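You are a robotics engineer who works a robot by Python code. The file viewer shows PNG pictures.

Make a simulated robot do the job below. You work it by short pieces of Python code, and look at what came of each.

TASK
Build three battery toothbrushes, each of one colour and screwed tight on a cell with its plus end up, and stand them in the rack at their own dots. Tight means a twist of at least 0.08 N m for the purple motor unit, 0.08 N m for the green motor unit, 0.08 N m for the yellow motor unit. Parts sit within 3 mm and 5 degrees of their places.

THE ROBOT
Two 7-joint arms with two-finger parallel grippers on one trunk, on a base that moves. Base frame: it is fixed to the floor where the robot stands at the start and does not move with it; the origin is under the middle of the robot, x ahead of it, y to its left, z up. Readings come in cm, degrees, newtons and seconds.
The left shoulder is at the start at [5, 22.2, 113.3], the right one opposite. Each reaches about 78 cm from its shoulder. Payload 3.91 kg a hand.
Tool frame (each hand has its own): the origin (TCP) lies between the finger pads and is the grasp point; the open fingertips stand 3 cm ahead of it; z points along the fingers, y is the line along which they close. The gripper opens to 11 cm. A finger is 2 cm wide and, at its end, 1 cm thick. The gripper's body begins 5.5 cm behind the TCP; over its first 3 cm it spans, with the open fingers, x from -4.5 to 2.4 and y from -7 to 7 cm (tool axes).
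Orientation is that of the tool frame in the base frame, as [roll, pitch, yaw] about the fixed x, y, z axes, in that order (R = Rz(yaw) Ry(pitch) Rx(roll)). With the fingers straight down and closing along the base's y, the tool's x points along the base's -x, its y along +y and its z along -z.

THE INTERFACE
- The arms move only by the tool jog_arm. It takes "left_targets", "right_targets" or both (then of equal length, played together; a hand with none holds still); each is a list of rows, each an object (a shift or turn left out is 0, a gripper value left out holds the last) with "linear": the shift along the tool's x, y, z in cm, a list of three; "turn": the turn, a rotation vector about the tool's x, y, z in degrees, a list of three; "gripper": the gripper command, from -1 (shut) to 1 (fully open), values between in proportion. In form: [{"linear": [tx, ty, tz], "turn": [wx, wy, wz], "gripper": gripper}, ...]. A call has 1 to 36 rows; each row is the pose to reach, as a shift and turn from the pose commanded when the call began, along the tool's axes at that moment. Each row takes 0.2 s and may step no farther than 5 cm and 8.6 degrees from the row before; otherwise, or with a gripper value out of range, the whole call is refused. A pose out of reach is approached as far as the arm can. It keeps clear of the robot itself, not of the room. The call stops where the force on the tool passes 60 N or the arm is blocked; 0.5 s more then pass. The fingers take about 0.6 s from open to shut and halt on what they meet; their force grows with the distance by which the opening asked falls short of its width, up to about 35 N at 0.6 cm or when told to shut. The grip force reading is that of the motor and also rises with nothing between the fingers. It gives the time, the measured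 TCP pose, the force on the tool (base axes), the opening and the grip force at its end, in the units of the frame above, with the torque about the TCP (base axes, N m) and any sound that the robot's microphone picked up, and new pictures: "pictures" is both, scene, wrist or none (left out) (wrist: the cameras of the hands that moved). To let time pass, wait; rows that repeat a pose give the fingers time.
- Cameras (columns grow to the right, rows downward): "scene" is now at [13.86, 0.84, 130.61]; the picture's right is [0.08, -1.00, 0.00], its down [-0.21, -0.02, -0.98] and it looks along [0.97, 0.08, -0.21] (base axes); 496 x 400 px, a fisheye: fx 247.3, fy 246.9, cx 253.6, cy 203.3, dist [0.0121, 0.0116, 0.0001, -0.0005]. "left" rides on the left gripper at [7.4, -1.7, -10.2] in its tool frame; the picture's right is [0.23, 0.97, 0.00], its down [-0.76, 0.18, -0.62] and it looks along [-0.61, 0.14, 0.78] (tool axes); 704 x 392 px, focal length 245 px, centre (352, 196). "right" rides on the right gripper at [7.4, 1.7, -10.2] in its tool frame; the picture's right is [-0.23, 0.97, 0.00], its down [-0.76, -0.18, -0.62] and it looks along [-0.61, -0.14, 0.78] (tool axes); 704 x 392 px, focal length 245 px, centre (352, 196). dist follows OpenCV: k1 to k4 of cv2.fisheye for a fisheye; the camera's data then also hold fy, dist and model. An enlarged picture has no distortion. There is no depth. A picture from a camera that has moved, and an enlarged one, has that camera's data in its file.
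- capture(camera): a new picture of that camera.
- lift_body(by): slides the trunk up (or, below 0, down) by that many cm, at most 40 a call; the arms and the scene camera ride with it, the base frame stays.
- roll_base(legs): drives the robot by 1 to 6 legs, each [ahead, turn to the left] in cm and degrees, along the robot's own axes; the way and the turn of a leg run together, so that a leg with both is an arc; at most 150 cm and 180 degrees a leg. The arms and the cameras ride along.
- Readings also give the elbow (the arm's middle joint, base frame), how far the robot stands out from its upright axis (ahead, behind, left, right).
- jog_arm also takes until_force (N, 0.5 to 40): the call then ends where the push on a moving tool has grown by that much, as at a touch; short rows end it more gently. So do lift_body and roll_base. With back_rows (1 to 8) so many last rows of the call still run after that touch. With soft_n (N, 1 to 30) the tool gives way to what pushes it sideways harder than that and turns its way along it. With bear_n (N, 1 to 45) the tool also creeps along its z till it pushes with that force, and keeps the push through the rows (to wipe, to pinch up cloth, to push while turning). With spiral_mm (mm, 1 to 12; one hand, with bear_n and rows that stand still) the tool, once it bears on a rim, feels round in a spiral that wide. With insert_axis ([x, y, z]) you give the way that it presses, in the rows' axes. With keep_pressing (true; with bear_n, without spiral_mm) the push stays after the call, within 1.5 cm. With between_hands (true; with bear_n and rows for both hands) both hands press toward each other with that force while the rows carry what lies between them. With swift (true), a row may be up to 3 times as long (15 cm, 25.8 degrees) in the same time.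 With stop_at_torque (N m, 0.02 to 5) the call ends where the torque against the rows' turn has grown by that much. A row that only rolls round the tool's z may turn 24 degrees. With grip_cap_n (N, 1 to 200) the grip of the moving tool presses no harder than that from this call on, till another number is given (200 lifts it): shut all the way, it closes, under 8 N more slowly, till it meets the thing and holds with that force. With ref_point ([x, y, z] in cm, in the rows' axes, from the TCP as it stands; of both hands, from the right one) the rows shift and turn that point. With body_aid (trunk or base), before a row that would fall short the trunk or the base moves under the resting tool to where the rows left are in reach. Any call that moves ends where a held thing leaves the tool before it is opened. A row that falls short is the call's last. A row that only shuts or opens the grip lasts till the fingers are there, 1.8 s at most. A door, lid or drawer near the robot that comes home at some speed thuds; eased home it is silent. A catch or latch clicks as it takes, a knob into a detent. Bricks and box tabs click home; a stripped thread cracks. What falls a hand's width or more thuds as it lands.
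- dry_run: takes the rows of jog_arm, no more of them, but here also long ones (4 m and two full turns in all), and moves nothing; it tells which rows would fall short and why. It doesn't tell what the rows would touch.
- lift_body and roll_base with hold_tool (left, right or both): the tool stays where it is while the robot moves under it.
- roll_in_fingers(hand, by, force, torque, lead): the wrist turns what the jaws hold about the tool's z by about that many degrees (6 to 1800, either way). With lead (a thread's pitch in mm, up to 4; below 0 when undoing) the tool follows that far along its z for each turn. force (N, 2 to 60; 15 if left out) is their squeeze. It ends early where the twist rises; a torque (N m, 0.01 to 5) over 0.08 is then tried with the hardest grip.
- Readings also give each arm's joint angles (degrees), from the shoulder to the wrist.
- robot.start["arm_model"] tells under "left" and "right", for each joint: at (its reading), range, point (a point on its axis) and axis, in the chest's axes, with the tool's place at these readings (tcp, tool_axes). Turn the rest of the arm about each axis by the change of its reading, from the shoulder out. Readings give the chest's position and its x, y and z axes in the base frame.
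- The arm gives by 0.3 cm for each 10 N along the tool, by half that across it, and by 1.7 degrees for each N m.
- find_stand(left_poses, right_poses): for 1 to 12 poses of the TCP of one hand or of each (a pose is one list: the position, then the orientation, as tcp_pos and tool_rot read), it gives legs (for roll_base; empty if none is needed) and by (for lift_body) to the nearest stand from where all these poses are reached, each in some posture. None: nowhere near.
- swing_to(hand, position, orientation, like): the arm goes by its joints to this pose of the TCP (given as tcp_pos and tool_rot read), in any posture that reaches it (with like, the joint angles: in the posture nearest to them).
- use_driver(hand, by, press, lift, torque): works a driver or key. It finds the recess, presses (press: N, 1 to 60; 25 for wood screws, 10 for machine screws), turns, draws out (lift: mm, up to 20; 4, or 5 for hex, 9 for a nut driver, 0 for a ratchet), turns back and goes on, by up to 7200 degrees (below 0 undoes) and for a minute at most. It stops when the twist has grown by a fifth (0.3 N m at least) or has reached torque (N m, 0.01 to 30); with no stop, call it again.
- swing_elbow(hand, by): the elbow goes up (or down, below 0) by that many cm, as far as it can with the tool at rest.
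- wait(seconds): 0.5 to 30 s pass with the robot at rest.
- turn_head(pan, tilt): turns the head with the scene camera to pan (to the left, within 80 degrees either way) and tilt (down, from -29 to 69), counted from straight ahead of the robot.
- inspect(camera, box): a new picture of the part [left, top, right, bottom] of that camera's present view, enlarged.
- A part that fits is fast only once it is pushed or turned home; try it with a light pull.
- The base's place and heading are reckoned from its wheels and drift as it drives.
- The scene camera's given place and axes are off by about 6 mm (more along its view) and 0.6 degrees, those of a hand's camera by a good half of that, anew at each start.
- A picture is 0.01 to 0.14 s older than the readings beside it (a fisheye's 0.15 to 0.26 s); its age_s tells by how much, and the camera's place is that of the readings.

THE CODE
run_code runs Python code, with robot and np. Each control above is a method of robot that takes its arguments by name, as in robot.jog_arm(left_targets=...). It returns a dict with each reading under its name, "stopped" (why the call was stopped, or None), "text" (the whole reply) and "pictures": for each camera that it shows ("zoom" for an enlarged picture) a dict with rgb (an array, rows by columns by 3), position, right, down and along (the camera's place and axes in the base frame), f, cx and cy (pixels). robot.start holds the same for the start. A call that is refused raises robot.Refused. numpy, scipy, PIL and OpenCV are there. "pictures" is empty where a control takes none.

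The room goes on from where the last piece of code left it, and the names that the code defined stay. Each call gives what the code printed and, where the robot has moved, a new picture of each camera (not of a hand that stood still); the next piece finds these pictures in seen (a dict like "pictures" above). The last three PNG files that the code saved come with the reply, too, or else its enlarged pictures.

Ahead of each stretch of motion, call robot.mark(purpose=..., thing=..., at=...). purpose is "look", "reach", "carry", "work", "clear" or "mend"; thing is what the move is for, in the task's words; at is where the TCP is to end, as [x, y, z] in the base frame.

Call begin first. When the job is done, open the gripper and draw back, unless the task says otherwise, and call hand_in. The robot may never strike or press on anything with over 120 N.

Request:
begin()

```text
The code runs in /workdir/runs/start0.
clock: 0.0
left_tcp_pos: [20.85, 27.09, 118.36]
left_tool_rot: [-179.9, -0.1, -180.0]
left_ft_force: [-0.2, 0.9, -0.1]
left_moment: [-0.01, -0.01, -0.01]
left_gripper_width: 11.0
left_grip_force: 0.0
left_joint angles: [19.3, 122.8, 27.7, 128.2, -34.0, 101.7, -132.9]
left_elbow: [0.93, 46.83, 129.87]
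right_tcp_pos: [34.2, 1.51, 113.65]
right_tool_rot: [-179.9, 0.0, 180.0]
right_ft_force: [-0.1, -1.1, -0.2]
right_moment: [-0.02, 0.02, -0.05]
right_gripper_width: 10.99
right_grip_force: 0.0
right_joint angles: [110.1, 11.1, -74.7, 95.9, -67.6, 106.0, -89.3]
right_elbow: [32.61, -26.1, 123.86]
trunk travel left (down, up): [-37.5, 10.7]
robot x, y, heading: [-0.36, -0.25, -0.1]
stands out: [39.8, 29.3, 54.1, 31.8]
chest position: [0.0, -0.02, 113.31]
chest axes: [[1.0, 0.0, 0.0], [0.0, 1.0, 0.0], [0.0, 0.0, 1.0]]
head pan, tilt: [4.9, 12.0]
at 0 s; pictures: scene, right, left
```

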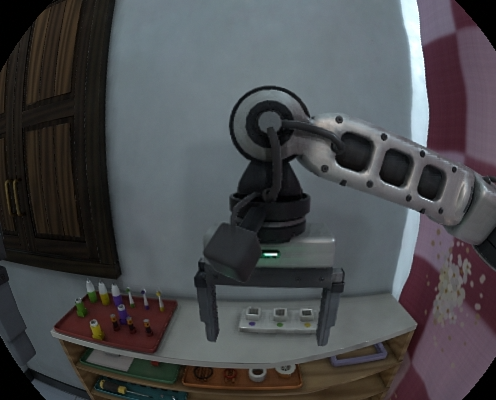

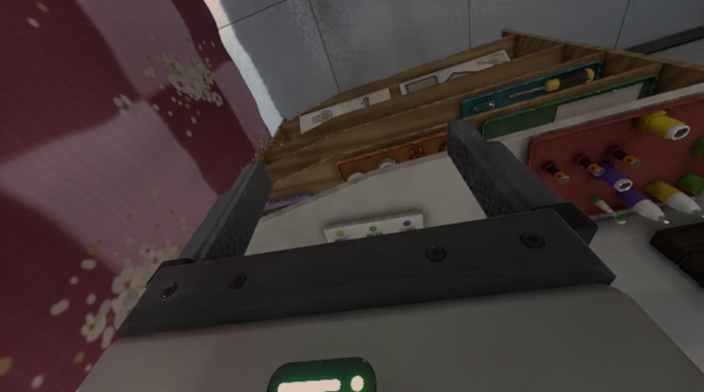

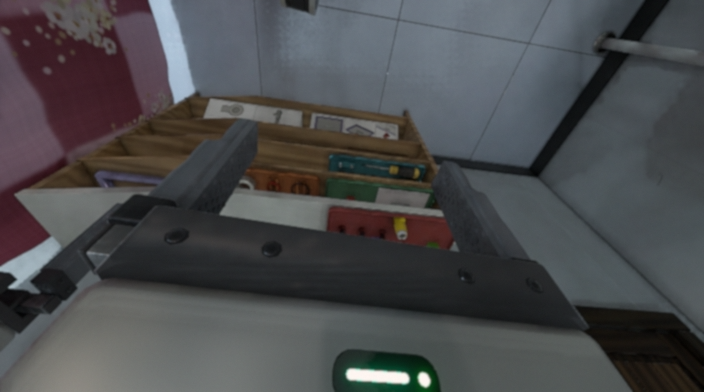

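```python
print(robot.start.keys())
for k,v in robot.start.items():
    if k not in('pictures','text'): print(k,v)
for c,p in robot.start['pictures'].items():
    print(c,{k:v for k,v in p.items() if k!='rgb'})
from PIL import Image
r=robot.inspect(camera='scene',box=[45,270,195,370]); z1=r['pictures']['zoom']; Image.fromarray(z1['rgb']).save('a.png'); print({k:v for k,v in z1.items() if k!='rgb'}, z1['rgb'].shape)
r=robot.inspect(camera='scene',box=[220,285,340,365]); z2=r['pictures']['zoom']; Image.fromarray(z2['rgb']).save('b.png')
r=robot.inspect(camera='right',box=[510,80,704,240]); z3=r['pictures']['zoom']; Image.fromarray(z3['rgb']).save('c.png')
```

```text
dict_keys(['stopped', 'text', 'clock', 'left_tcp_pos', 'left_tool_rot', 'left_ft_force', 'left_moment', 'left_gripper_width', 'left_grip_force', 'left_joint angles', 'left_elbow', 'right_tcp_pos', 'right_tool_rot', 'right_ft_force', 'right_moment', 'right_gripper_width', 'right_grip_force', 'right_joint angles', 'right_elbow', 'trunk travel left (down, up)', 'robot x, y, heading', 'stands out', 'chest position', 'chest axes', 'head pan, tilt', 'pictures', 'arm_model'])
stopped None
clock 0.0
left_tcp_pos [20.85, 27.09, 118.36]
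left_tool_rot [-179.9, -0.1, -180.0]
left_ft_force [-0.2, 0.9, -0.1]
left_moment [-0.01, -0.01, -0.01]
left_gripper_width 11.0
left_grip_force 0.0
left_joint angles [19.3, 122.8, 27.7, 128.2, -34.0, 101.7, -132.9]
left_elbow [0.93, 46.83, 129.87]
right_tcp_pos [34.2, 1.51, 113.65]
right_tool_rot [-179.9, 0.0, 180.0]
right_ft_force [-0.1, -1.1, -0.2]
right_moment [-0.02, 0.02, -0.05]
right_gripper_width 10.99
right_grip_force 0.0
right_joint angles [110.1, 11.1, -74.7, 95.9, -67.6, 106.0, -89.3]
right_elbow [32.61, -26.1, 123.86]
trunk travel left (down, up) [-37.5, 10.7]
robot x, y, heading [-0.36, -0.25, -0.1]
stands out [39.8, 29.3, 54.1, 31.8]
chest position [0.0, -0.02, 113.31]
chest axes [[1.0, 0.0, 0.0], [0.0, 1.0, 0.0], [0.0, 0.0, 1.0]]
head pan, tilt [4.9, 12.0]
arm_model {'left': {'at': [19.33, 122.77, 27.68, 128.21, -33.95, 101.73, -132.87], 'range': [[-66.0, 170.0], [-23.0, 147.0], [-147.0, 147.0], [2.0, 144.0], [-164.0, 164.0], [-115.0, 115.0], [-172.0, 172.0]], 'point': [[5.0, 15.78, 0.0], [5.0, 22.22, 0.0], [3.4, 29.73, 4.56], [1.08, 46.74, 16.52], [7.81, 41.14, 20.03], [20.85, 27.08, 24.02], [20.84, 27.07, 18.52]], 'axis': [[0.0, -1.0, 0.0], [0.9436, 0.0, 0.331], [0.1792, -0.8408, -0.5108], [0.6848, 0.4793, -0.5489], [-0.6658, 0.7177, -0.204], [0.7335, 0.6797, -0.0026], [0.0014, 0.0023, 1.0]], 'slides': [False, False, False, False, False, False, False], 'tcp': [20.82, 27.04, 5.02], 'tool_axes': [[-1.0, 0.0008, 0.0014], [0.0008, 1.0, -0.0023], [-0.0014, -0.0023, -1.0]]}, 'right': {'at': [110.07, 11.08, -74.68, 95.88, -67.56, 105.98, -89.28], 'range': [[-66.0, 170.0], [-23.0, 147.0], [-147.0, 147.0], [2.0, 144.0], [-164.0, 164.0], [-115.0, 115.0], [-172.0, 172.0]], 'point': [[5.0, -15.78, 0.0], [5.0, -22.22, 0.0], [13.23, -23.94, 3.01], [32.6, -26.05, 10.65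], [34.34, -17.38, 13.92], [34.12, 1.45, 19.32], [34.12, 1.45, 13.82]], 'axis': [[0.0, -1.0, 0.0], [0.3432, 0.0, -0.9393], [0.9218, -0.1921, 0.3368], [-0.3786, -0.2593, 0.8885], [-0.0116, 0.9612, 0.2755], [-0.9999, -0.012, 0.0], [0.0, 0.0003, -1.0]], 'slides': [False, False, False, False, False, False, False], 'tcp': [34.12, 1.45, 0.32], 'tool_axes': [[-1.0, 0.0005, 0.0], [0.0005, 1.0, 0.0003], [0.0, 0.0003, -1.0]]}}
scene {'position': array([ 13.86,   0.84, 130.61]), 'right': array([ 0.0848, -0.9964,  0.    ]), 'down': array([-0.2069, -0.0176, -0.9782]), 'along': array([ 0.9747,  0.0829, -0.2076]), 'f': 247.3, 'cx': 253.6, 'cy': 203.3, 'fy': 246.9, 'dist': array([ 0.0121,  0.0116,  0.0001, -0.0005]), 'model': 'fisheye', 'age_s': 0.217}
right {'position': array([ 26.72,   3.17, 123.96]), 'right': array([ 2.265e-01,  9.740e-01, -5.000e-04]), 'down': array([ 0.7612, -0.1767,  0.6239]), 'along': array([ 0.6076, -0.1416, -0.7815]), 'f': 244.6, 'cx': 352.0, 'cy': 196.0, 'age_s': 0.131}
left {'position': array([ 13.49,  25.49, 128.42]), 'right': array([-0.2277,  0.9737, -0.0013]), 'down': array([0.762 , 0.179 , 0.6224]), 'along': array([ 0.6062,  0.1408, -0.7827]), 'f': 244.6, 'cx': 352.0, 'cy': 196.0, 'age_s': 0.124}
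{'position': array([ 13.86,   0.84, 130.61]), 'right': array([ 0.0848, -0.9964,  0.    ]), 'down': array([-0.2069, -0.0176, -0.9782]), 'along': array([ 0.9747,  0.0829, -0.2076]), 'f': 442.8, 'cx': 605.4, 'cy': -57.0, 'age_s': 0.217} (496, 496, 3)
at 0 s; pictures: a.png, b.png, c.png
```

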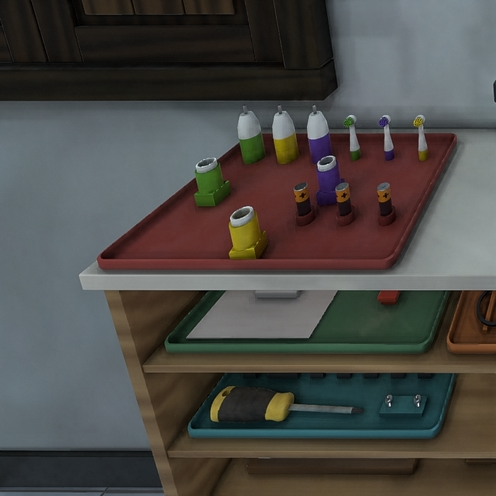

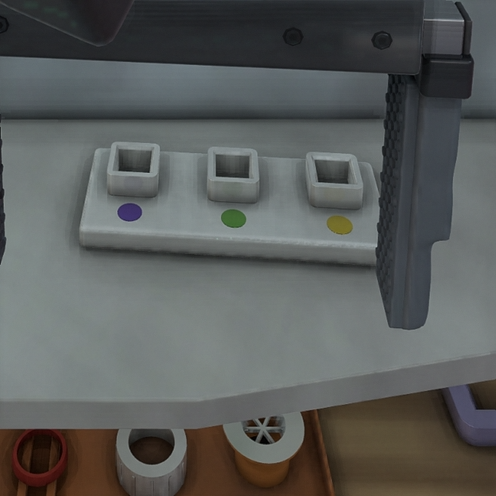

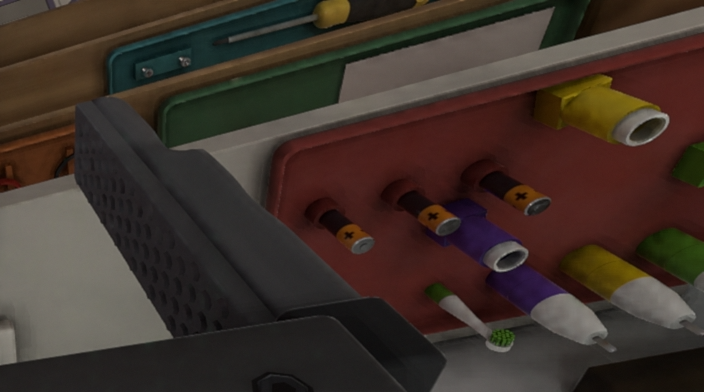

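```python
def zoom(cam,box,name=None):
    r=robot.inspect(camera=cam,box=[float(b) for b in box]); z=r['pictures']['zoom']
    if name: Image.fromarray(z['rgb']).save(name)
    return z
za=zoom('scene',[75,272,140,322],'a.png')
zb=zoom('scene',[105,280,170,342],'b.png')
zc=zoom('scene',[70,295,125,348],'c.png')
for z in (za,zb,zc): print({k:v for k,v in z.items() if k!='rgb'})
```

```text
{'position': array([ 13.86,   0.84, 130.61]), 'right': array([ 0.0848, -0.9964,  0.    ]), 'down': array([-0.2069, -0.0176, -0.9782]), 'along': array([ 0.9747,  0.0829, -0.2076]), 'f': 1102.1, 'cx': 1054.3, 'cy': -272.3, 'age_s': 0.217}
{'position': array([ 13.86,   0.84, 130.61]), 'right': array([ 0.0848, -0.9964,  0.    ]), 'down': array([-0.2069, -0.0176, -0.9782]), 'along': array([ 0.9747,  0.0829, -0.2076]), 'f': 1216.4, 'cx': 937.2, 'cy': -393.1, 'age_s': 0.217}
{'position': array([ 13.86,   0.84, 130.61]), 'right': array([ 0.0848, -0.9964,  0.    ]), 'down': array([-0.2069, -0.0176, -0.9782]), 'along': array([ 0.9747,  0.0829, -0.2076]), 'f': 1103.4, 'cx': 1157.3, 'cy': -445.0, 'age_s': 0.217}
at 0 s; pictures: a.png, b.png, c.png
```

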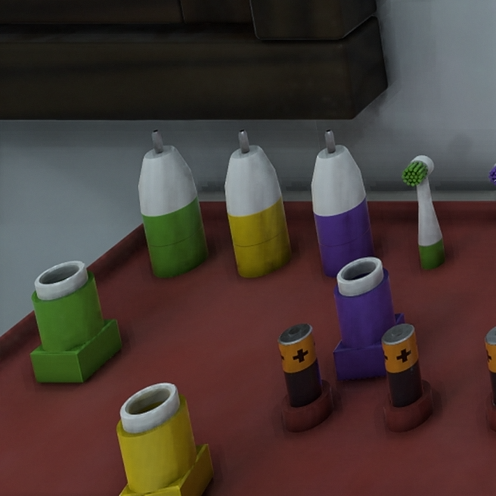

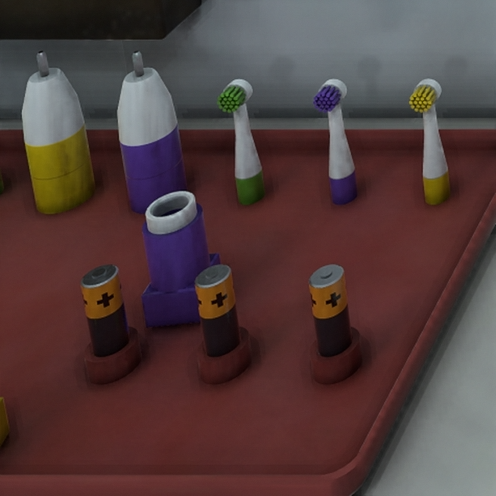

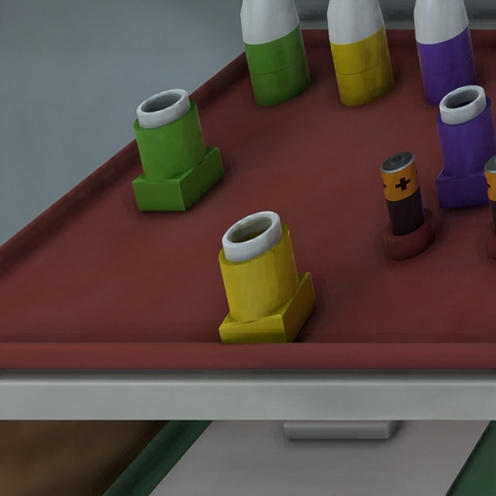

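```python
def ray(p,u,v):
    if p.get('model')=='fisheye':
        import cv2
        K=np.array([[p['f'],0,p['cx']],[0,p['fy'],p['cy']],[0,0,1]])
        q=cv2.fisheye.undistortPoints(np.array([[[u,v]]],float),K,np.array(p['dist']))[0,0]
        x,y=q
    else:
        x=(u-p['cx'])/p['f']; y=(v-p['cy'])/p['f']
    d=x*np.array(p['right'])+y*np.array(p['down'])+np.array(p['along'])
    return np.array(p['position'],float),d/np.linalg.norm(d)
def proj(p,X):
    d=np.array(X,float)-p['position']
    x,y,z=d@p['right'],d@p['down'],d@p['along']
    if p.get('model')=='fisheye':
        r=np.hypot(x,y); th=np.arctan2(r,z); k=p['dist']
        td=th*(1+k[0]*th**2+k[1]*th**4+k[2]*th**6+k[3]*th**8)
        return np.array([p['cx']+p['f']*td*x/r,p['cy']+p['fy']*td*y/r])
    return np.array([p['cx']+p['f']*x/z,p['cy']+p['f']*y/z])
def tri(*obs):
    A=np.zeros((3,3));b=np.zeros(3);rs=[]
    for p,u,v in obs:
        o,d=ray(p,u,v);M=np.eye(3)-np.outer(d,d);A+=M;b+=M@o;rs.append((o,M))
    X=np.linalg.solve(A,b)
    return X.round(2),[round(float(np.linalg.norm(M@(X-o))),2) for o,M in rs]
def onz(p,u,v,z):
    o,d=ray(p,u,v);return (o+d*(z-o[2])/d[2]).round(2)
zl=zoom('left',[320,195,460,273],'a.png')
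zr=zoom('right',[590,100,704,225],'b.png')
zr2=zoom('right',[315,200,435,260],'c.png')
for z in (zl,zr,zr2): print({k:v for k,v in z.items() if k!='rgb'},z['rgb'].shape)
```

```text
{'position': array([ 13.49,  25.49, 128.42]), 'right': array([-0.2277,  0.9737, -0.0013]), 'down': array([0.762 , 0.179 , 0.6224]), 'along': array([ 0.6062,  0.1408, -0.7827]), 'f': 1229.5, 'cx': 161.0, 'cy': 5.0, 'age_s': 0.124} (392, 704, 3)
{'position': array([ 26.72,   3.17, 123.96]), 'right': array([ 2.265e-01,  9.740e-01, -5.000e-04]), 'down': array([ 0.7612, -0.1767,  0.6239]), 'along': array([ 0.6076, -0.1416, -0.7815]), 'f': 767.2, 'cx': -399.9, 'cy': 301.1, 'age_s': 0.131} (392, 704, 3)
{'position': array([ 26.72,   3.17, 123.96]), 'right': array([ 2.265e-01,  9.740e-01, -5.000e-04]), 'down': array([ 0.7612, -0.1767,  0.6239]), 'along': array([ 0.6076, -0.1416, -0.7815]), 'f': 1435.2, 'cx': 217.1, 'cy': -3.5, 'age_s': 0.131} (392, 704, 3)
at 0 s; pictures: a.png, b.png, c.png
```

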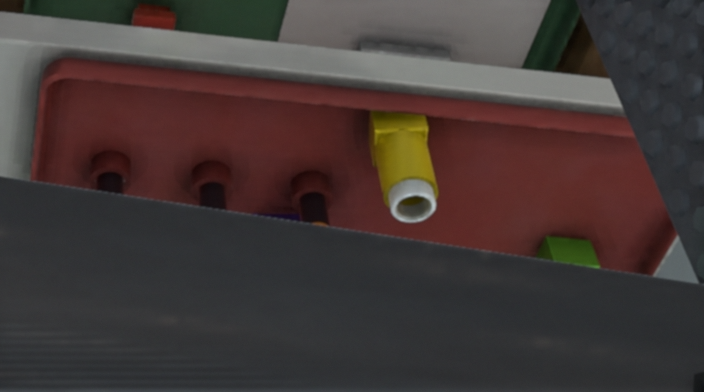

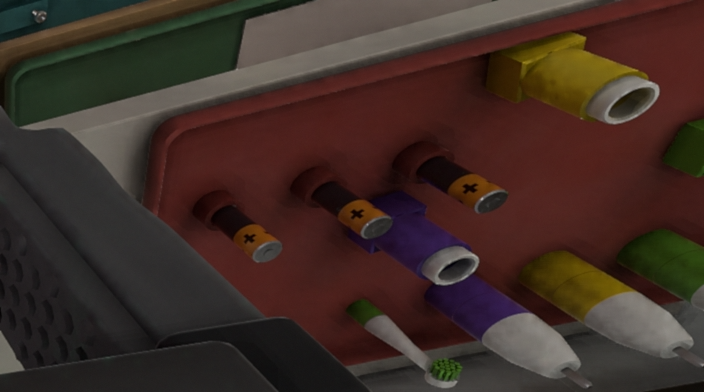

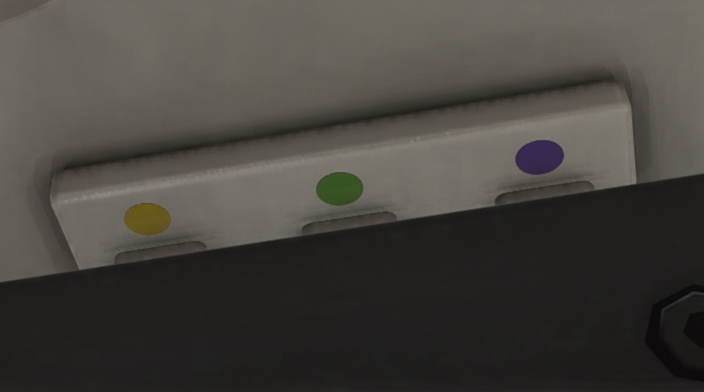

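```python
print('yellow handle top',tri((zc,251,231),(zl,412,205),(zr,632,101)))
print('yellow handle top L,R',tri((zl,412,205),(zr,632,101)))
print('purple handle top',tri((zb,171,205),(zr,455,268)))
print('cell1',tri((zb,100,273),(zr,492,201)))
print('cell2',tri((zb,214,273),(zr,377,227)))
print('cell3',tri((zb,326,273),(zr,267,251)))
print('purple motor tip',tri((za,329,132),(zr,589,385)))
print('dots',tri((z2,129,212),(zr2,540,157)),tri((z2,233,218),(zr2,340,188)),tri((z2,339,225),(zr2,148,218)))
print('green head',tri((zb,231,98),(zr,447,369)))
```

```text
yellow handle top (array([52.45, 46.16, 90.05]), [0.77, 0.39, 0.48])
yellow handle top L,R (array([51.91, 46.19, 90.34]), [0.17, 0.17])
purple handle top (array([56.28, 37.18, 95.  ]), [0.03, 0.03])
cell1 (array([53.38, 38.2 , 94.08]), [0.04, 0.04])
cell2 (array([53.49, 33.38, 94.36]), [0.06, 0.06])
cell3 (array([53.74, 28.81, 94.46]), [0.05, 0.05])
purple motor tip (array([62.76, 43.31, 97.77]), [0.01, 0.01])
dots (array([62.97,  5.69, 89.35]), [0.3, 0.3]) (array([64.72, -1.35, 87.78]), [0.32, 0.32]) (array([65.67, -8.76, 86.89]), [0.3, 0.3])
green head (array([62.3 , 38.48, 95.97]), [0.02, 0.02])
at 0 s; pictures: none, as the robot has not moved
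```

```python
print('tray corner',tri((zl,52,66),(zr,163,131)))
print('cell3 holder',tri((zl,110,166),(zr,215,207)))
print('cell2 holder',tri((zl,211,178),(zr,316,184)))
print('cell1 holder',tri((zl,311,187),(zr,423,160)))
print('yellow foot top corner R',tri((zl,374,133),(zr,521,62)))
for z in (84,85,86):
    print(z,'edge top L',onz(zl,0,39,z),onz(zl,620,108,z),'R',onz(zr,20,160,z),onz(zr,600,12,z),'S',onz(z1,80,274,z),onz(z1,490,274,z),onz(z2,200,401,z),onz(z2,495,358,z))
    print('back',onz(z2,200,120,z),onz(z1,480,130,z))
s0=robot.start['pictures']['scene'];L0=robot.start['pictures']['left'];R0=robot.start['pictures']['right']
zz=zoom('scene',[0,150,200,350],'a.png')
zz2=zoom('right',[600,180,704,330],'b.png')
zz3=zoom('left',[500,250,704,392],'c.png')
```

```text
tray corner (array([52.41, 29.24, 84.61]), [0.16, 0.16])
cell3 holder (array([58.36, 33.28, 84.68]), [0.17, 0.17])
cell2 holder (array([57.86, 38.45, 84.83]), [0.16, 0.16])
cell1 holder (array([57.32, 43.62, 84.96]), [0.25, 0.25])
yellow foot top corner R (array([51.33, 44.7 , 86.44]), [0.06, 0.06])
84 edge top L [51.63 26.55 84.  ] [49.04 57.04 84.  ] R [53.09 22.07 84.  ] [50.92 50.09 84.  ] S [49.58 63.   84.  ] [53.48 17.19 84.  ] [54.69  0.49 84.  ] [ 59.04 -17.55  84.  ]
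back [81.2   0.75 84.  ] [78.69 27.7  84.  ]
85 edge top L [50.77 26.53 85.  ] [48.24 56.33 85.  ] R [52.43 21.6  85.  ] [50.31 48.91 85.  ] S [48.81 61.67 85.  ] [52.63 16.84 85.  ] [53.82  0.5  85.  ] [ 58.07 -17.15  85.  ]
back [79.76  0.75 85.  ] [77.3  27.12 85.  ]
86 edge top L [49.91 26.5  86.  ] [47.44 55.62 86.  ] R [51.77 21.12 86.  ] [49.71 47.74 86.  ] S [48.04 60.33 86.  ] [51.78 16.49 86.  ] [52.94  0.51 86.  ] [ 57.1  -16.76  86.  ]
back [78.31  0.75 86.  ] [75.91 26.54 86.  ]
at 0 s; pictures: a.png, b.png, c.png
```

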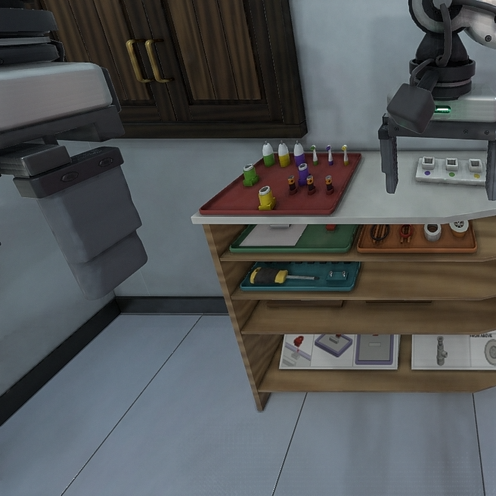

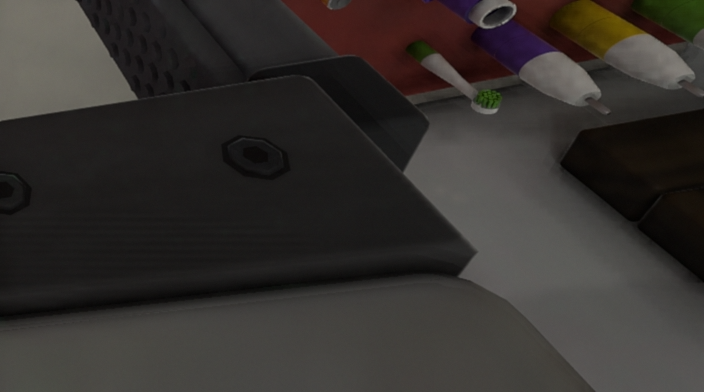

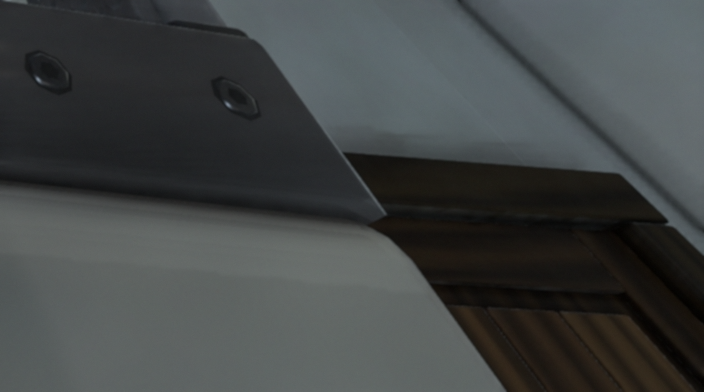

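```python
zt=84.0
for n,p,u,v,z in [('mg',za,179,263,zt),('my',za,263,263,zt),('mp',za,346,263,zt),('hg',zb,250,198,zt),('hp',zb,343,198,zt),('hy',zb,436,198,zt),
  ('Hg',zc,163,102,90),('Hy',zc,251,231,90),('Hp',zb,171,205,90),('c1',zb,100,273,89),('c2',zb,214,273,89),('c3',zb,326,273,89),
  ('sp',z2,134,159,87.5),('sg',z2,233,165,87.5),('sy',z2,334,170,87.5),('dp',z2,129,212,85.5)]:
    print(n,onz(p,u,v,z))
print('cab',tri((za,356,119),(zz2,583,132)), onz(za,386,88,96),onz(za,386,88,97),onz(za,386,88,98))
P=[[69,60,93,180,0,180],[57,58,88,180,0,180],[71,-10,92,180,0,180],[71,-10,108,180,0,180],[53,46,88,180,0,180]]
print(robot.find_stand(left_poses=P))
```

```text
mg [68.94 59.94 84.  ]
my [69.39 54.76 84.  ]
mp [69.82 49.63 84.  ]
hg [70.25 44.33 84.  ]
hp [70.69 39.13 84.  ]
hy [71.14 33.93 84.  ]
Hg [60.52 57.84 90.  ]
Hy [53.03 45.66 90.  ]
Hp [62.19 42.23 90.  ]
c1 [58.82 43.33 89.  ]
c2 [59.26 38.11 89.  ]
c3 [59.7  32.97 89.  ]
sp [70.88  5.74 87.5 ]
sg [70.84 -1.79 87.5 ]
sy [70.92 -9.32 87.5 ]
dp [67.67  5.83 85.5 ]
cab (array([65.23, 43.74, 97.07]), [0.09, 0.09]) [70.01 45.55 96.  ] [68.39 44.26 97.  ] [66.77 42.97 98.  ]
{'stopped': None, 'text': 'legs: [[0.0, 18.4], [23.72, 0.0], [0.0, -48.4]]\nby: 0.0', 'legs': [[0.0, 18.4], [23.72, 0.0], [0.0, -48.4]], 'by': 0.0, 'pictures': {}}
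at 0 s; pictures: scene
```

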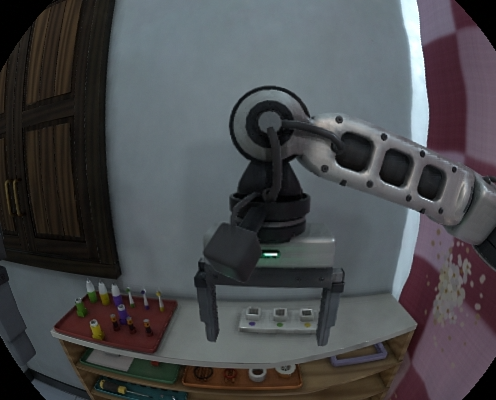

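```python
q=zoom('left',[180,0,460,100],'a.png')
for z in (0,10,20,30): print(onz(L0,290,5,z),onz(L0,315,12,z),onz(L0,352,0,z))
print('floor feet', onz(zz,260,411,0), onz(zz,118,313,0),onz(zz,225,315,0), onz(L0,410,113,0),onz(L0,197,94,0), onz(L0,536,176,0),onz(L0,445,166,0))
print('wall foot', tri((zz,118,313),(L0,536,176)), tri((zz,260,411),(L0,408,112)))
```

```text
[20.47  0.61  0.  ] [20.41 11.    0.  ] [13.05 25.23  0.  ]
[19.92  2.54 10.  ] [19.87 12.13 10.  ] [13.08 25.25 10.  ]
[19.38  4.48 20.  ] [19.34 13.25 20.  ] [13.12 25.27 20.  ]
[18.84  6.42 30.  ] [18.8  14.38 30.  ] [13.15 25.29 30.  ]
floor feet [51.69 62.48  0.  ] [ 68.37 149.79   0.  ] [71.98 99.7   0.  ] [51.42 65.65  0.  ] [ 66.85 -42.44   0.  ] [ 70.83 157.61   0.  ] [77.16 98.56  0.  ]
wall foot (array([ 88.43, 201.1 , -43.65]), [1.79, 1.79]) (array([ 54.9 ,  68.07, -11.91]), [0.23, 0.23])
at 0 s; pictures: a.png
```

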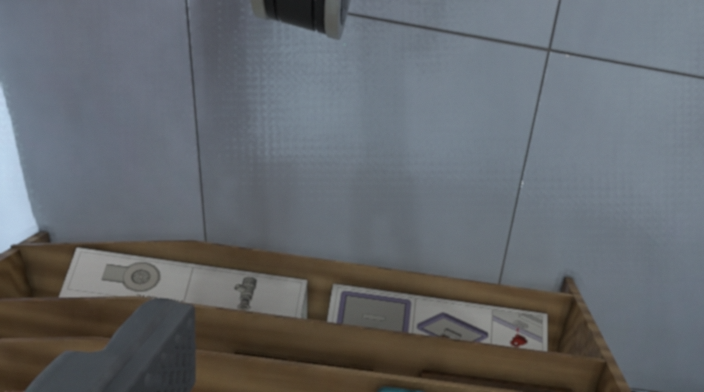

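```python
from scipy.spatial.transform import Rotation as Rot
print('pink floor', onz(L0,150,2,0),onz(L0,168,92,0), 'white',onz(L0,178,2,0),onz(L0,197,92,0))
print('R', onz(R0,208,2,0),onz(R0,262,135,0),onz(R0,225,2,0),onz(R0,283,118,0))
print('table right end',onz(s0,417,324,84),onz(s0,391,294,84),onz(L0,20,190,84))
q=zoom('left',[0,0,280,200],'a.png')
q=zoom('scene',[330,200,496,400],'b.png')
```

```text
pink floor [ 32.61 -55.6    0.  ] [ 69.15 -56.47   0.  ] white [ 29.98 -44.37   0.  ] [ 65.83 -42.29   0.  ]
R [ 14.14 -52.67   0.  ] [ 70.97 -57.15   0.  ] [ 15.67 -46.1    0.  ] [ 64.78 -42.35   0.  ]
table right end [ 65.94 -43.01  84.  ] [ 83.78 -41.6   84.  ] [ 63.51 -40.63  84.  ]
at 0 s; pictures: a.png, b.png
```

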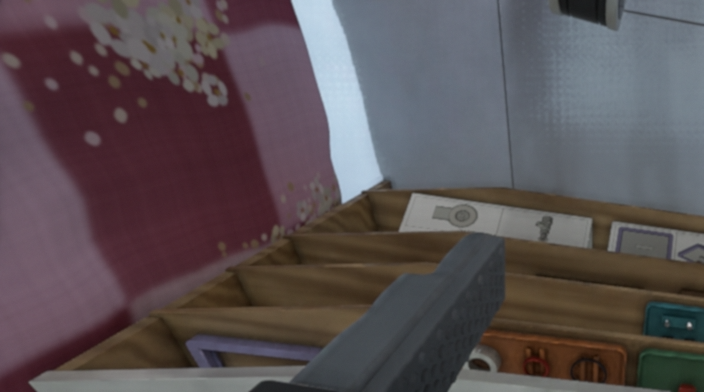

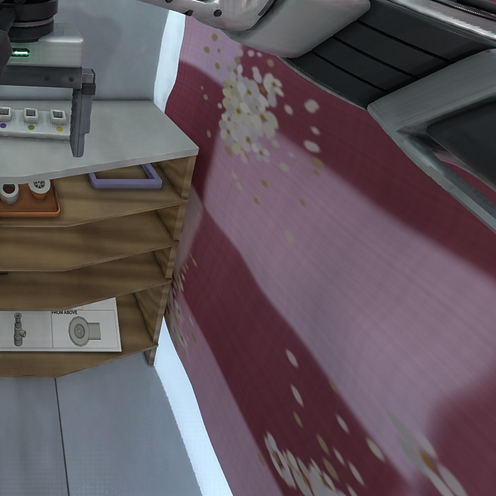

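```python
print('socket',[onz(z2,u,v,87.5) for u,v in [(216,154),(251,154),(251,176),(215,176)]])
print('outer',[onz(z2,u,v,87.5) for u,v in [(209,148),(258,149),(259,182),(207,181)]])
print('yfoot',[onz(zc,u,v,86) for u,v in [(219,331),(286,322),(311,273)]])
print('gfoot',[onz(zc,u,v,86) for u,v in [(133,181),(180,180),(219,148)]])
AM=robot.start['arm_model']
def fk(side,q):
    m=AM[side];T=np.eye(4);pts=[]
    for i in range(7):
        a=np.array(m['axis'][i],float);a/=np.linalg.norm(a);p=np.array(m['point'][i],float)
        pts.append(T[:3,:3]@p+T[:3,3])
        Ri=Rot.from_rotvec(a*np.radians(q[i]-m['at'][i])).as_matrix()
        Ti=np.eye(4);Ti[:3,:3]=Ri;Ti[:3,3]=p-Ri@p
        T=T@Ti
    return T[:3,:3]@np.array(m['tcp'])+T[:3,3], T[:3,:3]@np.array(m['tool_axes']).T, np.array(pts)
from scipy.optimize import least_squares
def ik(side,p,R,q0,elbow=None,w=0.05):
    rg=np.array(AM[side]['range'])
    def f(q):
        P,RR,pts=fk(side,q)
        e=[P-p,30*Rot.from_matrix(RR@R.T).as_rotvec(),0.001*(q-q0)]
        if elbow is not None:e.append(w*(pts[3]-elbow))
        return np.concatenate(e)
    s=least_squares(f,np.clip(q0,rg[:,0]+3.1,rg[:,1]-3.1),bounds=(rg[:,0]+3,rg[:,1]-3))
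    P,RR,pts=fk(side,s.x)
    return s.x.round(1),round(np.linalg.norm(P-p),2),round(np.degrees(Rot.from_matrix(RR@R.T).magnitude()),1),pts[3].round(1)
def Rm(rpy): return Rot.from_euler('xyz',rpy,degrees=True).as_matrix()
RD=Rm([180,0,180])
def Rdown(yaw=0,tilt=0):
    # fingers down, turned by yaw about base z; tilt>0 swings the fingertips forward
    return Rot.from_euler('z',yaw,degrees=True).as_matrix()@Rot.from_euler('y',-tilt,degrees=True).as_matrix()@RD
print(Rdown(0,80))
q0=np.array(AM['right']['at'])
for yaw,tilt,p in [(15,80,[38,-26,-14]),(15,65,[37,-26,-14]),(20,50,[35,-25,-14])]:
  for el in ([10,-28,-28],[30,-30,-10],[25,-30,15]):
    print(yaw,tilt,el,ik('right',np.array(p),Rdown(yaw,tilt),q0,np.array(el)))
```

```text
socket [array([72.  , -0.52, 87.5 ]), array([72.23, -3.21, 87.5 ]), array([69.73, -3.09, 87.5 ]), array([69.5 , -0.42, 87.5 ])]
outer [array([7.267e+01, 2.000e-02, 8.750e+01]), array([72.87, -3.78, 87.5 ]), array([69.12, -3.64, 87.5 ]), array([68.91,  0.17, 87.5 ])]
yfoot [array([51.57, 46.56, 86.  ]), array([52.26, 43.94, 86.  ]), array([54.82, 45.  , 86.  ])]
gfoot [array([59.41, 59.22, 86.  ]), array([59.68, 56.8 , 86.  ]), array([62.  , 56.85, 86.  ])]
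[[-1.73648178e-01 -9.93383978e-17  9.84807753e-01]
 [ 1.22464680e-16  1.00000000e+00  1.22464680e-16]
 [-9.84807753e-01  1.41869935e-16 -1.73648178e-01]]
15 80 [10, -28, -28] (array([ 126.2,  117.4, -144. ,  141. , -161. ,   15.7, -132.9]), np.float64(3.47), np.float64(5.2), array([ -4.3, -49.2,  -8.8]))
15 80 [30, -30, -10] (array([ 126.3,  117.1, -144. ,  141. , -161. ,   15.9, -132.7]), np.float64(3.45), np.float64(5.2), array([ -4.1, -49.3,  -8.7]))
15 80 [25, -30, 15] (array([ 126.3,  117. , -144. ,  141. , -161. ,   16. , -132.6]), np.float64(3.43), np.float64(5.3), array([ -4.1, -49.3,  -8.7]))
15 65 [10, -28, -28] (array([ 128.8,  104.1, -144. ,  141. , -150.8,   30.9, -129.8]), np.float64(4.07), np.float64(3.7), array([  1.3, -51.4,  -5.1]))
15 65 [30, -30, -10] (array([ 128.3,  102.9, -144. ,  141. , -152.8,   31. , -127.3]), np.float64(4.1), np.float64(3.5), array([  1.7, -51.5,  -4.7]))
15 65 [25, -30, 15] (array([  96.1,   98.2, -114.7,  141. , -161. ,   28.1, -114.4]), np.float64(4.07), np.float64(3.6), array([  2.7, -51.9,  -1.1]))
20 50 [10, -28, -28] (array([ 143.4,  100.1, -144. ,  141. , -114.8,   50.6, -151. ]), np.float64(4.0), np.float64(4.2), array([  3.9, -51.7,  -4.2]))
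20 50 [30, -30, -10] (array([ 143. ,   99. , -144. ,  141. , -115.4,   50.2, -149.7]), np.float64(4.02), np.float64(4.2), array([  4.2, -51.8,  -3.7]))
20 50 [25, -30, 15] (array([  -5.5,  127.1,  -16. ,  141. , -161. ,   13.8,  -82.9]), np.float64(4.01), np.float64(4.2), array([  8.6, -46.3,  17.2]))
at 0 s; pictures: none, as the robot has not moved
```

```python
rng=np.random.default_rng(0)
for yaw,tilt,p in [(15,80,[40,-26,-14]),(20,80,[42,-25,-13]),(20,70,[42,-25,-14]),(25,60,[40,-24,-14])]:
  res=[]
  for k in range(12):
    g=np.array([rng.uniform(-30,120),rng.uniform(0,40),rng.uniform(-100,100),120,rng.uniform(-150,150),rng.uniform(-80,80),rng.uniform(-150,150)])
    s=ik('right',np.array(p),Rdown(yaw,tilt),g,np.array([15,-29,-25]),w=0.02)
    if s[1]<0.3 and s[2]<1: res.append(s)
  res.sort(key=lambda s:np.abs(s[0]-q0).sum())
  print(yaw,tilt,p)
  for s in res[:3]: print('   ',s)
```

```text
15 80 [40, -26, -14]
20 80 [42, -25, -13]
    (array([ -16.8,   41.3,   11.8,  140.5, -142.6,   38. , -169. ]), np.float64(0.01), np.float64(0.0), array([  0.5, -42.2, -21.7]))
    (array([ -16.8,   41.3,   11.8,  140.5, -142.6,   38. , -169. ]), np.float64(0.01), np.float64(0.0), array([  0.5, -42.2, -21.7]))
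    (array([ -16.8,   41.3,   11.8,  140.5, -142.6,   38. , -169. ]), np.float64(0.01), np.float64(0.0), array([  0.5, -42.2, -21.7]))
20 70 [42, -25, -14]
    (array([ 74.7,  90.7, -95. , 141. ,   1.6, -31.6,  81.8]), np.float64(0.01), np.float64(0.0), array([  6.5, -52. ,  -0.6]))
    (array([ 57.4,  90.7, -77.8, 141. ,   1.3, -31.6,  82.2]), np.float64(0.01), np.float64(0.0), array([  6.6, -52. ,  -0.5]))
    (array([   0.7,    6.1,   21.7,  141. , -138.1,   79.4,  160. ]), np.float64(0.01), np.float64(0.0), array([  7.2, -26.1, -29.5]))
25 60 [40, -24, -14]
at 0 s; pictures: none, as the robot has not moved
```

```python
def rpy(R): return Rot.from_matrix(R).as_euler('xyz',degrees=True)
for yaw,tilt,p in [(36,80,[48.8,-14.4,-13.3]),(36,70,[48.8,-14.4,-13.3]),(38,75,[48,-14,-13])]:
  res=[]
  for k in range(10):
    g=np.array([rng.uniform(-30,60),rng.uniform(0,20),rng.uniform(-40,40),120,rng.uniform(-150,150),rng.uniform(-80,80),rng.uniform(-150,150)])
    s=ik('right',np.array(p),Rdown(yaw,tilt),g,np.array([15,-29,-27]),w=0.02)
    if s[1]<0.3 and s[2]<1: res.append(s)
  res.sort(key=lambda s:np.abs(s[0]-q0).sum())
  print(yaw,tilt,p)
  last=None
  for s in res:
    if last is None or np.abs(s[0]-last).sum()>10:
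        print('   ',s)
        path=[fk('right',q0+(s[0]-q0)*t) for t in np.linspace(0,1,7)]
        print('     tcp',[P.round(0).tolist() for P,_,_ in path],'min y',min(pt[:,1].min() for _,_,pt in path).round(1))
    last=s[0]
```

```text
36 80 [48.8, -14.4, -13.3]
    (array([  16.1,   44.2,  -22. ,  125.2, -139.5,   34.4, -169. ]), np.float64(0.01), np.float64(0.0), array([ 12.9, -42.4, -20.5]))
     tcp [[34.0, 1.0, 0.0], [37.0, 4.0, -3.0], [41.0, 4.0, -5.0], [45.0, 2.0, -7.0], [48.0, -3.0, -9.0], [50.0, -9.0, -12.0], [49.0, -14.0, -13.0]] min y -42.4
    (array([  9.2,  13.3,  -0.5, 125.2,  47.7, -57.7, -21.4]), np.float64(0.0), np.float64(0.0), array([ 11.6, -29. , -28.3]))
     tcp [[34.0, 1.0, 0.0], [25.0, 9.0, 4.0], [24.0, 9.0, 15.0], [34.0, 3.0, 22.0], [47.0, -5.0, 17.0], [53.0, -11.0, 2.0], [49.0, -14.0, -13.0]] min y -29.1
36 70 [48.8, -14.4, -13.3]
    (array([  22.4,   43.3,  -22.2,  125.8, -135.1,   49.9, -169. ]), np.float64(0.01), np.float64(0.0), array([ 15.2, -42.1, -19.8]))
     tcp [[34.0, 1.0, 0.0], [37.0, 3.0, -3.0], [40.0, 3.0, -5.0], [44.0, 1.0, -7.0], [47.0, -3.0, -9.0], [49.0, -9.0, -11.0], [49.0, -14.0, -13.0]] min y -42.1
    (array([ 121.5,   54.9, -142.9,  125.7,  161. ,   26.4,  -59.5]), np.float64(0.02), np.float64(0.0), array([ 21.3, -45.9,   8.1]))
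     tcp [[34.0, 1.0, 0.0], [25.0, 0.0, -0.0], [21.0, 1.0, 6.0], [27.0, 3.0, 12.0], [40.0, 1.0, 11.0], [50.0, -7.0, 1.0], [49.0, -14.0, -13.0]] min y -45.9
    (array([  15.3,   12.9,   -1.3,  125.8, -137.6,   72.3,  164.7]), np.float64(0.0), np.float64(0.0), array([ 14.6, -28.8, -27.5]))
     tcp [[34.0, 1.0, 0.0], [35.0, 5.0, -2.0], [36.0, 6.0, -2.0], [39.0, 6.0, -3.0], [43.0, 2.0, -4.0], [47.0, -5.0, -8.0], [49.0, -14.0, -13.0]] min y -28.8
    (array([ 15.3,  12.1,  -0.8, 125.8,  42.2, -72.9, -16. ]), np.float64(0.0), np.float64(0.0), array([ 14.6, -28.4, -27.6]))
     tcp [[34.0, 1.0, 0.0], [25.0, 10.0, 4.0], [24.0, 10.0, 17.0], [35.0, 4.0, 24.0], [48.0, -5.0, 18.0], [54.0, -11.0, 3.0], [49.0, -14.0, -13.0]] min y -28.4
38 75 [48, -14, -13]
    (array([ 104.5,   63.6, -124.9,  126.7,  161. ,   24.2,  -71.3]), np.float64(0.02), np.float64(0.0), array([ 19.5, -48.2,   2.6]))
     tcp [[34.0, 1.0, 0.0], [25.0, 0.0, 1.0], [22.0, 1.0, 8.0], [28.0, 1.0, 14.0], [41.0, -2.0, 13.0], [50.0, -9.0, 1.0], [48.0, -14.0, -13.0]] min y -48.2
    (array([  11.9,   12.5,    0. ,  126.8, -133.3,   67. ,  160.5]), np.float64(0.0), np.float64(0.0), array([ 12.9, -28.7, -28. ]))
     tcp [[34.0, 1.0, 0.0], [34.0, 5.0, -2.0], [35.0, 7.0, -2.0], [38.0, 6.0, -2.0], [43.0, 3.0, -4.0], [47.0, -4.0, -7.0], [48.0, -14.0, -13.0]] min y -28.7
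    (array([ 11.9,  12.9,  -0.2, 126.8,  46.8, -66.6, -19.2]), np.float64(0.0), np.float64(0.0), array([ 12.9, -28.9, -28. ]))
     tcp [[34.0, 1.0, 0.0], [25.0, 10.0, 4.0], [24.0, 10.0, 16.0], [34.0, 3.0, 23.0], [47.0, -5.0, 18.0], [53.0, -11.0, 3.0], [48.0, -14.0, -13.0]] min y -28.9
at 0 s; pictures: none, as the robot has not moved
```

```python
Rpark=Rdown(38,83)@Rot.from_euler('z',180,degrees=True).as_matrix()
ppark=np.array([48.3,-14.2,-15.0])
s=ik('right',ppark,Rpark,np.array([12,12,0,127,-133,67,-20.]),np.array([13,-28,-28]),w=0.02);print(s)
qpark=s[0]
path=[fk('right',q0+(s[0]-q0)*t) for t in np.linspace(0,1,9)]
for P,Rr,pt in path: print(P.round(0),'elbow',pt[3].round(0),'wrist',pt[5].round(0))
print(Rpark.round(2),rpy(Rpark))
```

```text
(array([   5.2,   11.2,    1.2,  123.3, -125.9,   53.7,  -30.7]), np.float64(0.0), np.float64(0.0), array([  9.6, -28. , -28.9]))
[34.  1.  0.] elbow [ 33. -26.  11.] wrist [34.  1. 19.]
[34.  5. -2.] elbow [ 34. -26.   4.] wrist [35. -0. 17.]
[34.  7. -2.] elbow [ 34. -26.  -2.] wrist [36. -2. 14.]
[36.  8. -2.] elbow [ 33. -27.  -8.] wrist [38. -5. 11.]
[38.  8. -2.] elbow [ 31. -27. -14.] wrist [39. -9.  7.]
[42.  5. -3.] elbow [ 27. -27. -20.] wrist [ 39. -13.   2.]
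[45.  0. -6.] elbow [ 22. -27. -24.] wrist [ 39. -17.  -3.]
[ 48.  -6. -10.] elbow [ 16. -28. -27.] wrist [ 37. -22.  -8.]
[ 48. -14. -15.] elbow [ 10. -28. -29.] wrist [ 33. -26. -13.]
[[ 0.1   0.62  0.78]
 [ 0.08 -0.79  0.61]
 [ 0.99 -0.   -0.12]] [180. -83.  38.]
at 0 s; pictures: none, as the robot has not moved
```

```python
pp=ppark+np.array([0,0,113.31])
robot.mark(purpose='look',thing='rack',at=pp.tolist())
r=robot.swing_to(hand='right',position=pp.tolist(),orientation=rpy(Rpark).tolist(),like=qpark.tolist())
print(r['text'])
```

```text
clock: 3.5
left_tcp_pos: [20.85, 27.09, 118.36]
left_tool_rot: [-179.9, -0.1, -180.0]
left_ft_force: [-1.0, -0.4, -0.3]
left_moment: [0.02, 0.0, -0.01]
left_gripper_width: 11.0
left_grip_force: 0.0
left_joint angles: [19.3, 122.8, 27.7, 128.2, -34.0, 101.7, -132.9]
left_elbow: [0.93, 46.83, 129.87]
right_tcp_pos: [48.24, -14.18, 98.36]
right_tool_rot: [179.3, -82.9, 38.8]
right_ft_force: [0.5, 0.3, 0.5]
right_moment: [-0.04, -0.03, 0.0]
right_gripper_width: 10.99
right_grip_force: 0.0
right_joint angles: [68.2, 66.7, -92.5, 123.3, -35.3, -21.9, -70.9]
right_elbow: [17.77, -48.74, 108.09]
trunk travel left (down, up): [-37.5, 10.7]
robot x, y, heading: [-0.36, -0.25, -0.1]
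stands out: [54.8, 29.3, 54.1, 54.9]
chest position: [0.0, -0.02, 113.32]
chest axes: [[1.0, 0.0, 0.0], [0.0, 1.0, 0.0], [0.0, 0.0, 1.0]]
head pan, tilt: [4.9, 12.0]
at 4 s; pictures: scene, right
```

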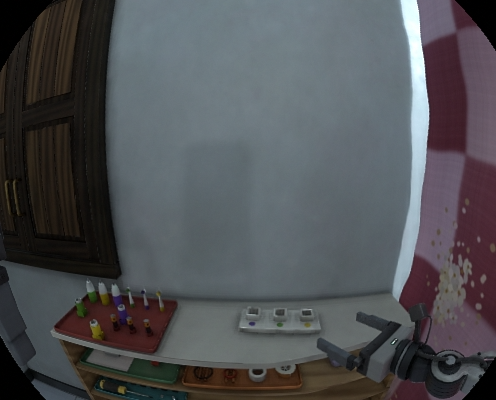

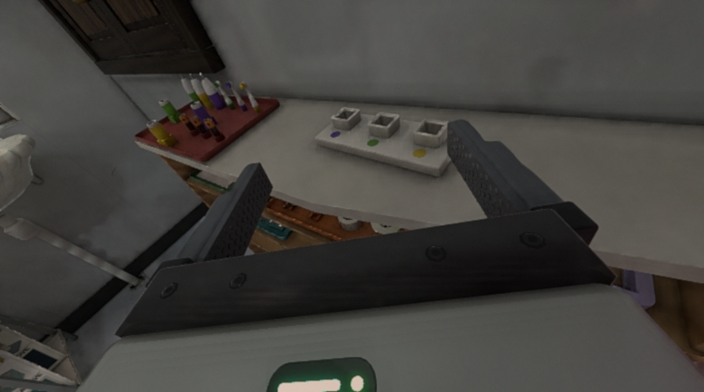

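```python
S1=seen['scene'];R1=seen['right']
robot.mark(purpose='clear',thing='right elbow',at=pp.tolist())
r=robot.swing_elbow(hand='right',by=-24)
print(r['text'])
```

```text
clock: 6.0
left_tcp_pos: [20.85, 27.09, 118.34]
left_tool_rot: [-179.9, -0.1, -180.0]
left_ft_force: [-0.6, 0.7, -0.4]
left_moment: [0.01, -0.01, -0.03]
left_gripper_width: 11.0
left_grip_force: 0.1
left_joint angles: [19.3, 122.8, 27.7, 128.2, -33.9, 101.7, -132.9]
left_elbow: [0.93, 46.83, 129.87]
right_tcp_pos: [48.25, -14.19, 98.35]
right_tool_rot: [179.1, -82.8, 39.0]
right_ft_force: [0.0, -0.7, -0.1]
right_moment: [-0.01, 0.01, -0.03]
right_gripper_width: 10.99
right_grip_force: 0.1
right_joint angles: [13.0, 45.8, -23.6, 123.3, 42.9, -25.5, -173.1]
right_elbow: [11.38, -43.13, 93.0]
right hand out of reach, approached as far as the arm can: row 1
trunk travel left (down, up): [-37.5, 10.7]
robot x, y, heading: [-0.36, -0.25, -0.1]
stands out: [54.8, 29.3, 54.1, 50.4]
chest position: [0.0, -0.02, 113.28]
chest axes: [[1.0, 0.0, 0.0], [0.0, 1.0, 0.0], [0.0, 0.0, 1.0]]
head pan, tilt: [4.9, 12.0]
at 6 s; pictures: scene
```

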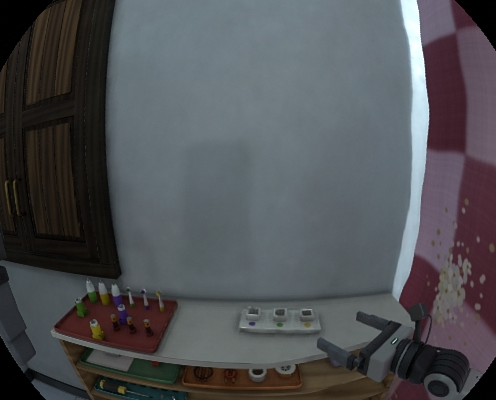

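```python
qa=zoom('left',[30,0,170,90],'a.png')
qb=zoom('scene',[420,220,496,330],'b.png')
qc=zoom('right',[130,40,290,160],'c.png')
```

```text
at 6 s; pictures: a.png, b.png, c.png
```

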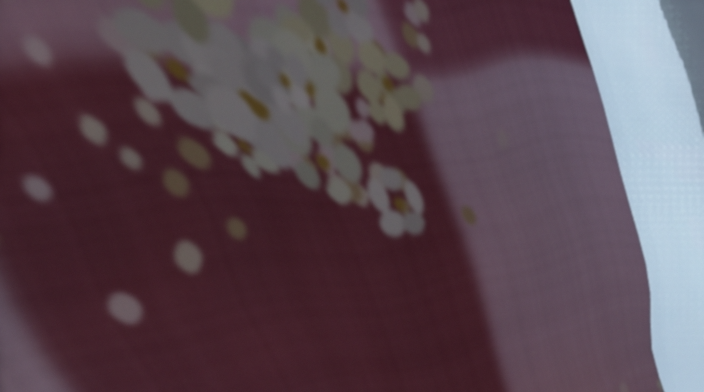

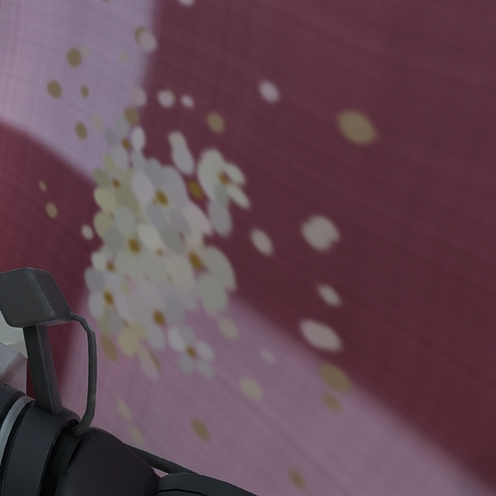

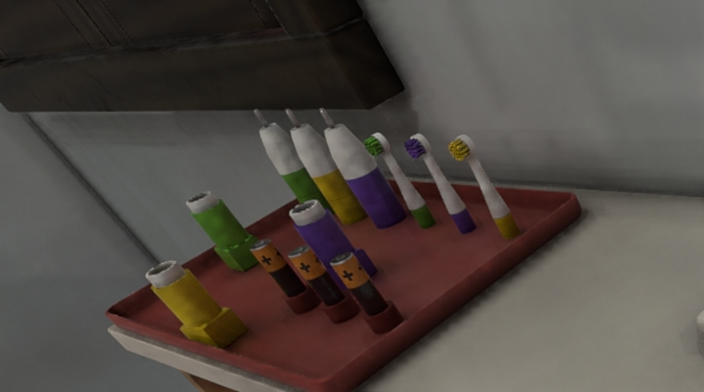

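```python
print('low flower',tri((q,283,455),(qa,398,203)), tri((R0,213,98),(qa,398,203)))
print('upper',tri((qb,320,232),(R0,61,305)),tri((qb,268,91),(R0,50,342)),tri((qb,160,240),(R0,100,325)))
print('cab front corner',tri((za,356,119),(qc,368,108)),'back',tri((za,386,88),(qc,405,89)))
print('tips',tri((za,155,132),(qc,257,111)),tri((za,242,132),(qc,289,111)),tri((za,329,132),(qc,324,111)))
print('handles',tri((zc,163,102),(qc,199,197)),tri((zc,251,231),(qc,163,268),(zl,412,205),(zr,632,101)),tri((zb,171,205),(qc,306,208),(zr,455,268)))
print('cells',tri((zb,100,273),(qc,261,243),(zr,492,201)),tri((zb,326,273),(qc,342,256),(zr,267,251)))
print('dots',tri((z2,129,212),(zr2,540,157),(R1,335,134.5)),tri((z2,233,218),(zr2,340,188),(R1,372.5,142.5)),tri((z2,339,225),(zr2,148,218),(R1,419.5,153)))
```

```text
low flower (array([ 45.72, -55.23,  27.73]), [0.51, 0.51]) (array([ 42.46, -50.41,  34.42]), [0.87, 0.87])
upper (array([ 51.27, -46.55, 106.15]), [0.35, 0.35]) (array([ 50.18, -39.96, 114.12]), [2.27, 2.27]) (array([ 47.71, -32.25, 109.81]), [1.69, 1.69])
cab front corner (array([71.61, 49.11, 92.73]), [0.06, 0.06]) back (array([75.51, 49.96, 92.55]), [0.05, 0.05])
tips (array([67.18, 58.05, 94.13]), [0.06, 0.06]) (array([67.62, 53.02, 94.1 ]), [0.07, 0.07]) (array([68.09, 47.99, 94.07]), [0.09, 0.09])
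handles (array([59.11, 56.14, 91.18]), [0.03, 0.03]) (array([52.13, 45.81, 90.5 ]), [0.79, 0.25, 0.54, 0.34]) (array([60.83, 41.63, 90.89]), [0.43, 0.11, 0.51])
cells (array([57.23, 42.41, 90.19]), [0.42, 0.12, 0.52]) (array([58.12, 32.34, 90.13]), [0.4, 0.09, 0.47])
dots (array([66.03,  5.95, 86.53]), [0.37, 0.3, 0.12]) (array([66.09, -1.46, 86.49]), [0.36, 0.29, 0.09]) (array([66.19, -8.89, 86.37]), [0.33, 0.26, 0.09])
at 6 s; pictures: none, as the robot has not moved
```

```python
robot.mark(purpose='reach',thing='tray with the toothbrush parts',at=[47.5,23.8,118.3])
r=robot.roll_base(legs=[[0,20],[19.5,0],[0,-42]])
print(r['text'])
robot.mark(purpose='look',thing='tray and rack',at=r['left_tcp_pos'])
r=robot.turn_head(pan=44,tilt=42)
print(r['text'])
```

```text
clock: 11.2
left_tcp_pos: [47.91, 23.99, 118.35]
left_tool_rot: [-179.9, -0.1, 157.5]
left_ft_force: [-0.2, -0.6, 0.0]
left_moment: [-0.06, 0.02, -0.01]
left_gripper_width: 11.0
left_grip_force: 0.1
left_joint angles: [19.4, 122.8, 27.7, 128.2, -33.9, 101.8, -132.8]
left_elbow: [37.23, 49.93, 129.69]
right_tcp_pos: [57.48, -24.66, 98.36]
right_tool_rot: [179.7, -82.9, 15.9]
right_ft_force: [0.2, 0.3, 0.1]
right_moment: [-0.03, 0.02, 0.0]
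right_gripper_width: 10.99
right_grip_force: 0.0
right_joint angles: [13.0, 45.9, -23.7, 123.4, 42.4, -25.4, -172.5]
right_elbow: [12.73, -37.27, 92.89]
trunk travel left (down, up): [-37.5, 10.8]
robot x, y, heading: [18.22, 6.91, -22.5]
stands out: [54.7, 29.3, 54.1, 50.4]
chest position: [18.33, 6.93, 113.28]
chest axes: [[0.9241, -0.3823, 0.0], [0.3823, 0.9241, 0.0001], [0.0, -0.0001, 1.0]]
head pan, tilt: [4.9, 12.0]
clock: 12.7
left_tcp_pos: [47.92, 23.98, 118.35]
left_tool_rot: [-179.9, -0.1, 157.5]
left_ft_force: [0.4, 0.3, 0.1]
left_moment: [-0.03, 0.02, 0.03]
left_gripper_width: 11.0
left_grip_force: 0.0
left_joint angles: [19.4, 122.8, 27.7, 128.2, -33.9, 101.8, -132.8]
left_elbow: [37.23, 49.93, 129.69]
right_tcp_pos: [57.47, -24.66, 98.37]
right_tool_rot: [179.4, -83.0, 16.2]
right_ft_force: [-0.2, 0.9, 0.3]
right_moment: [0.01, -0.02, 0.01]
right_gripper_width: 10.99
right_grip_force: 0.0
right_joint angles: [13.0, 45.9, -23.7, 123.4, 42.4, -25.4, -172.5]
right_elbow: [12.73, -37.27, 92.89]
trunk travel left (down, up): [-37.5, 10.8]
robot x, y, heading: [18.22, 6.91, -22.5]
stands out: [54.7, 29.3, 54.1, 50.4]
chest position: [18.33, 6.93, 113.28]
chest axes: [[0.9239, -0.3826, 0.0], [0.3826, 0.9239, 0.0], [0.0, 0.0, 1.0]]
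head pan, tilt: [43.9, 41.9]
at 13 s; pictures: scene, right, left
```

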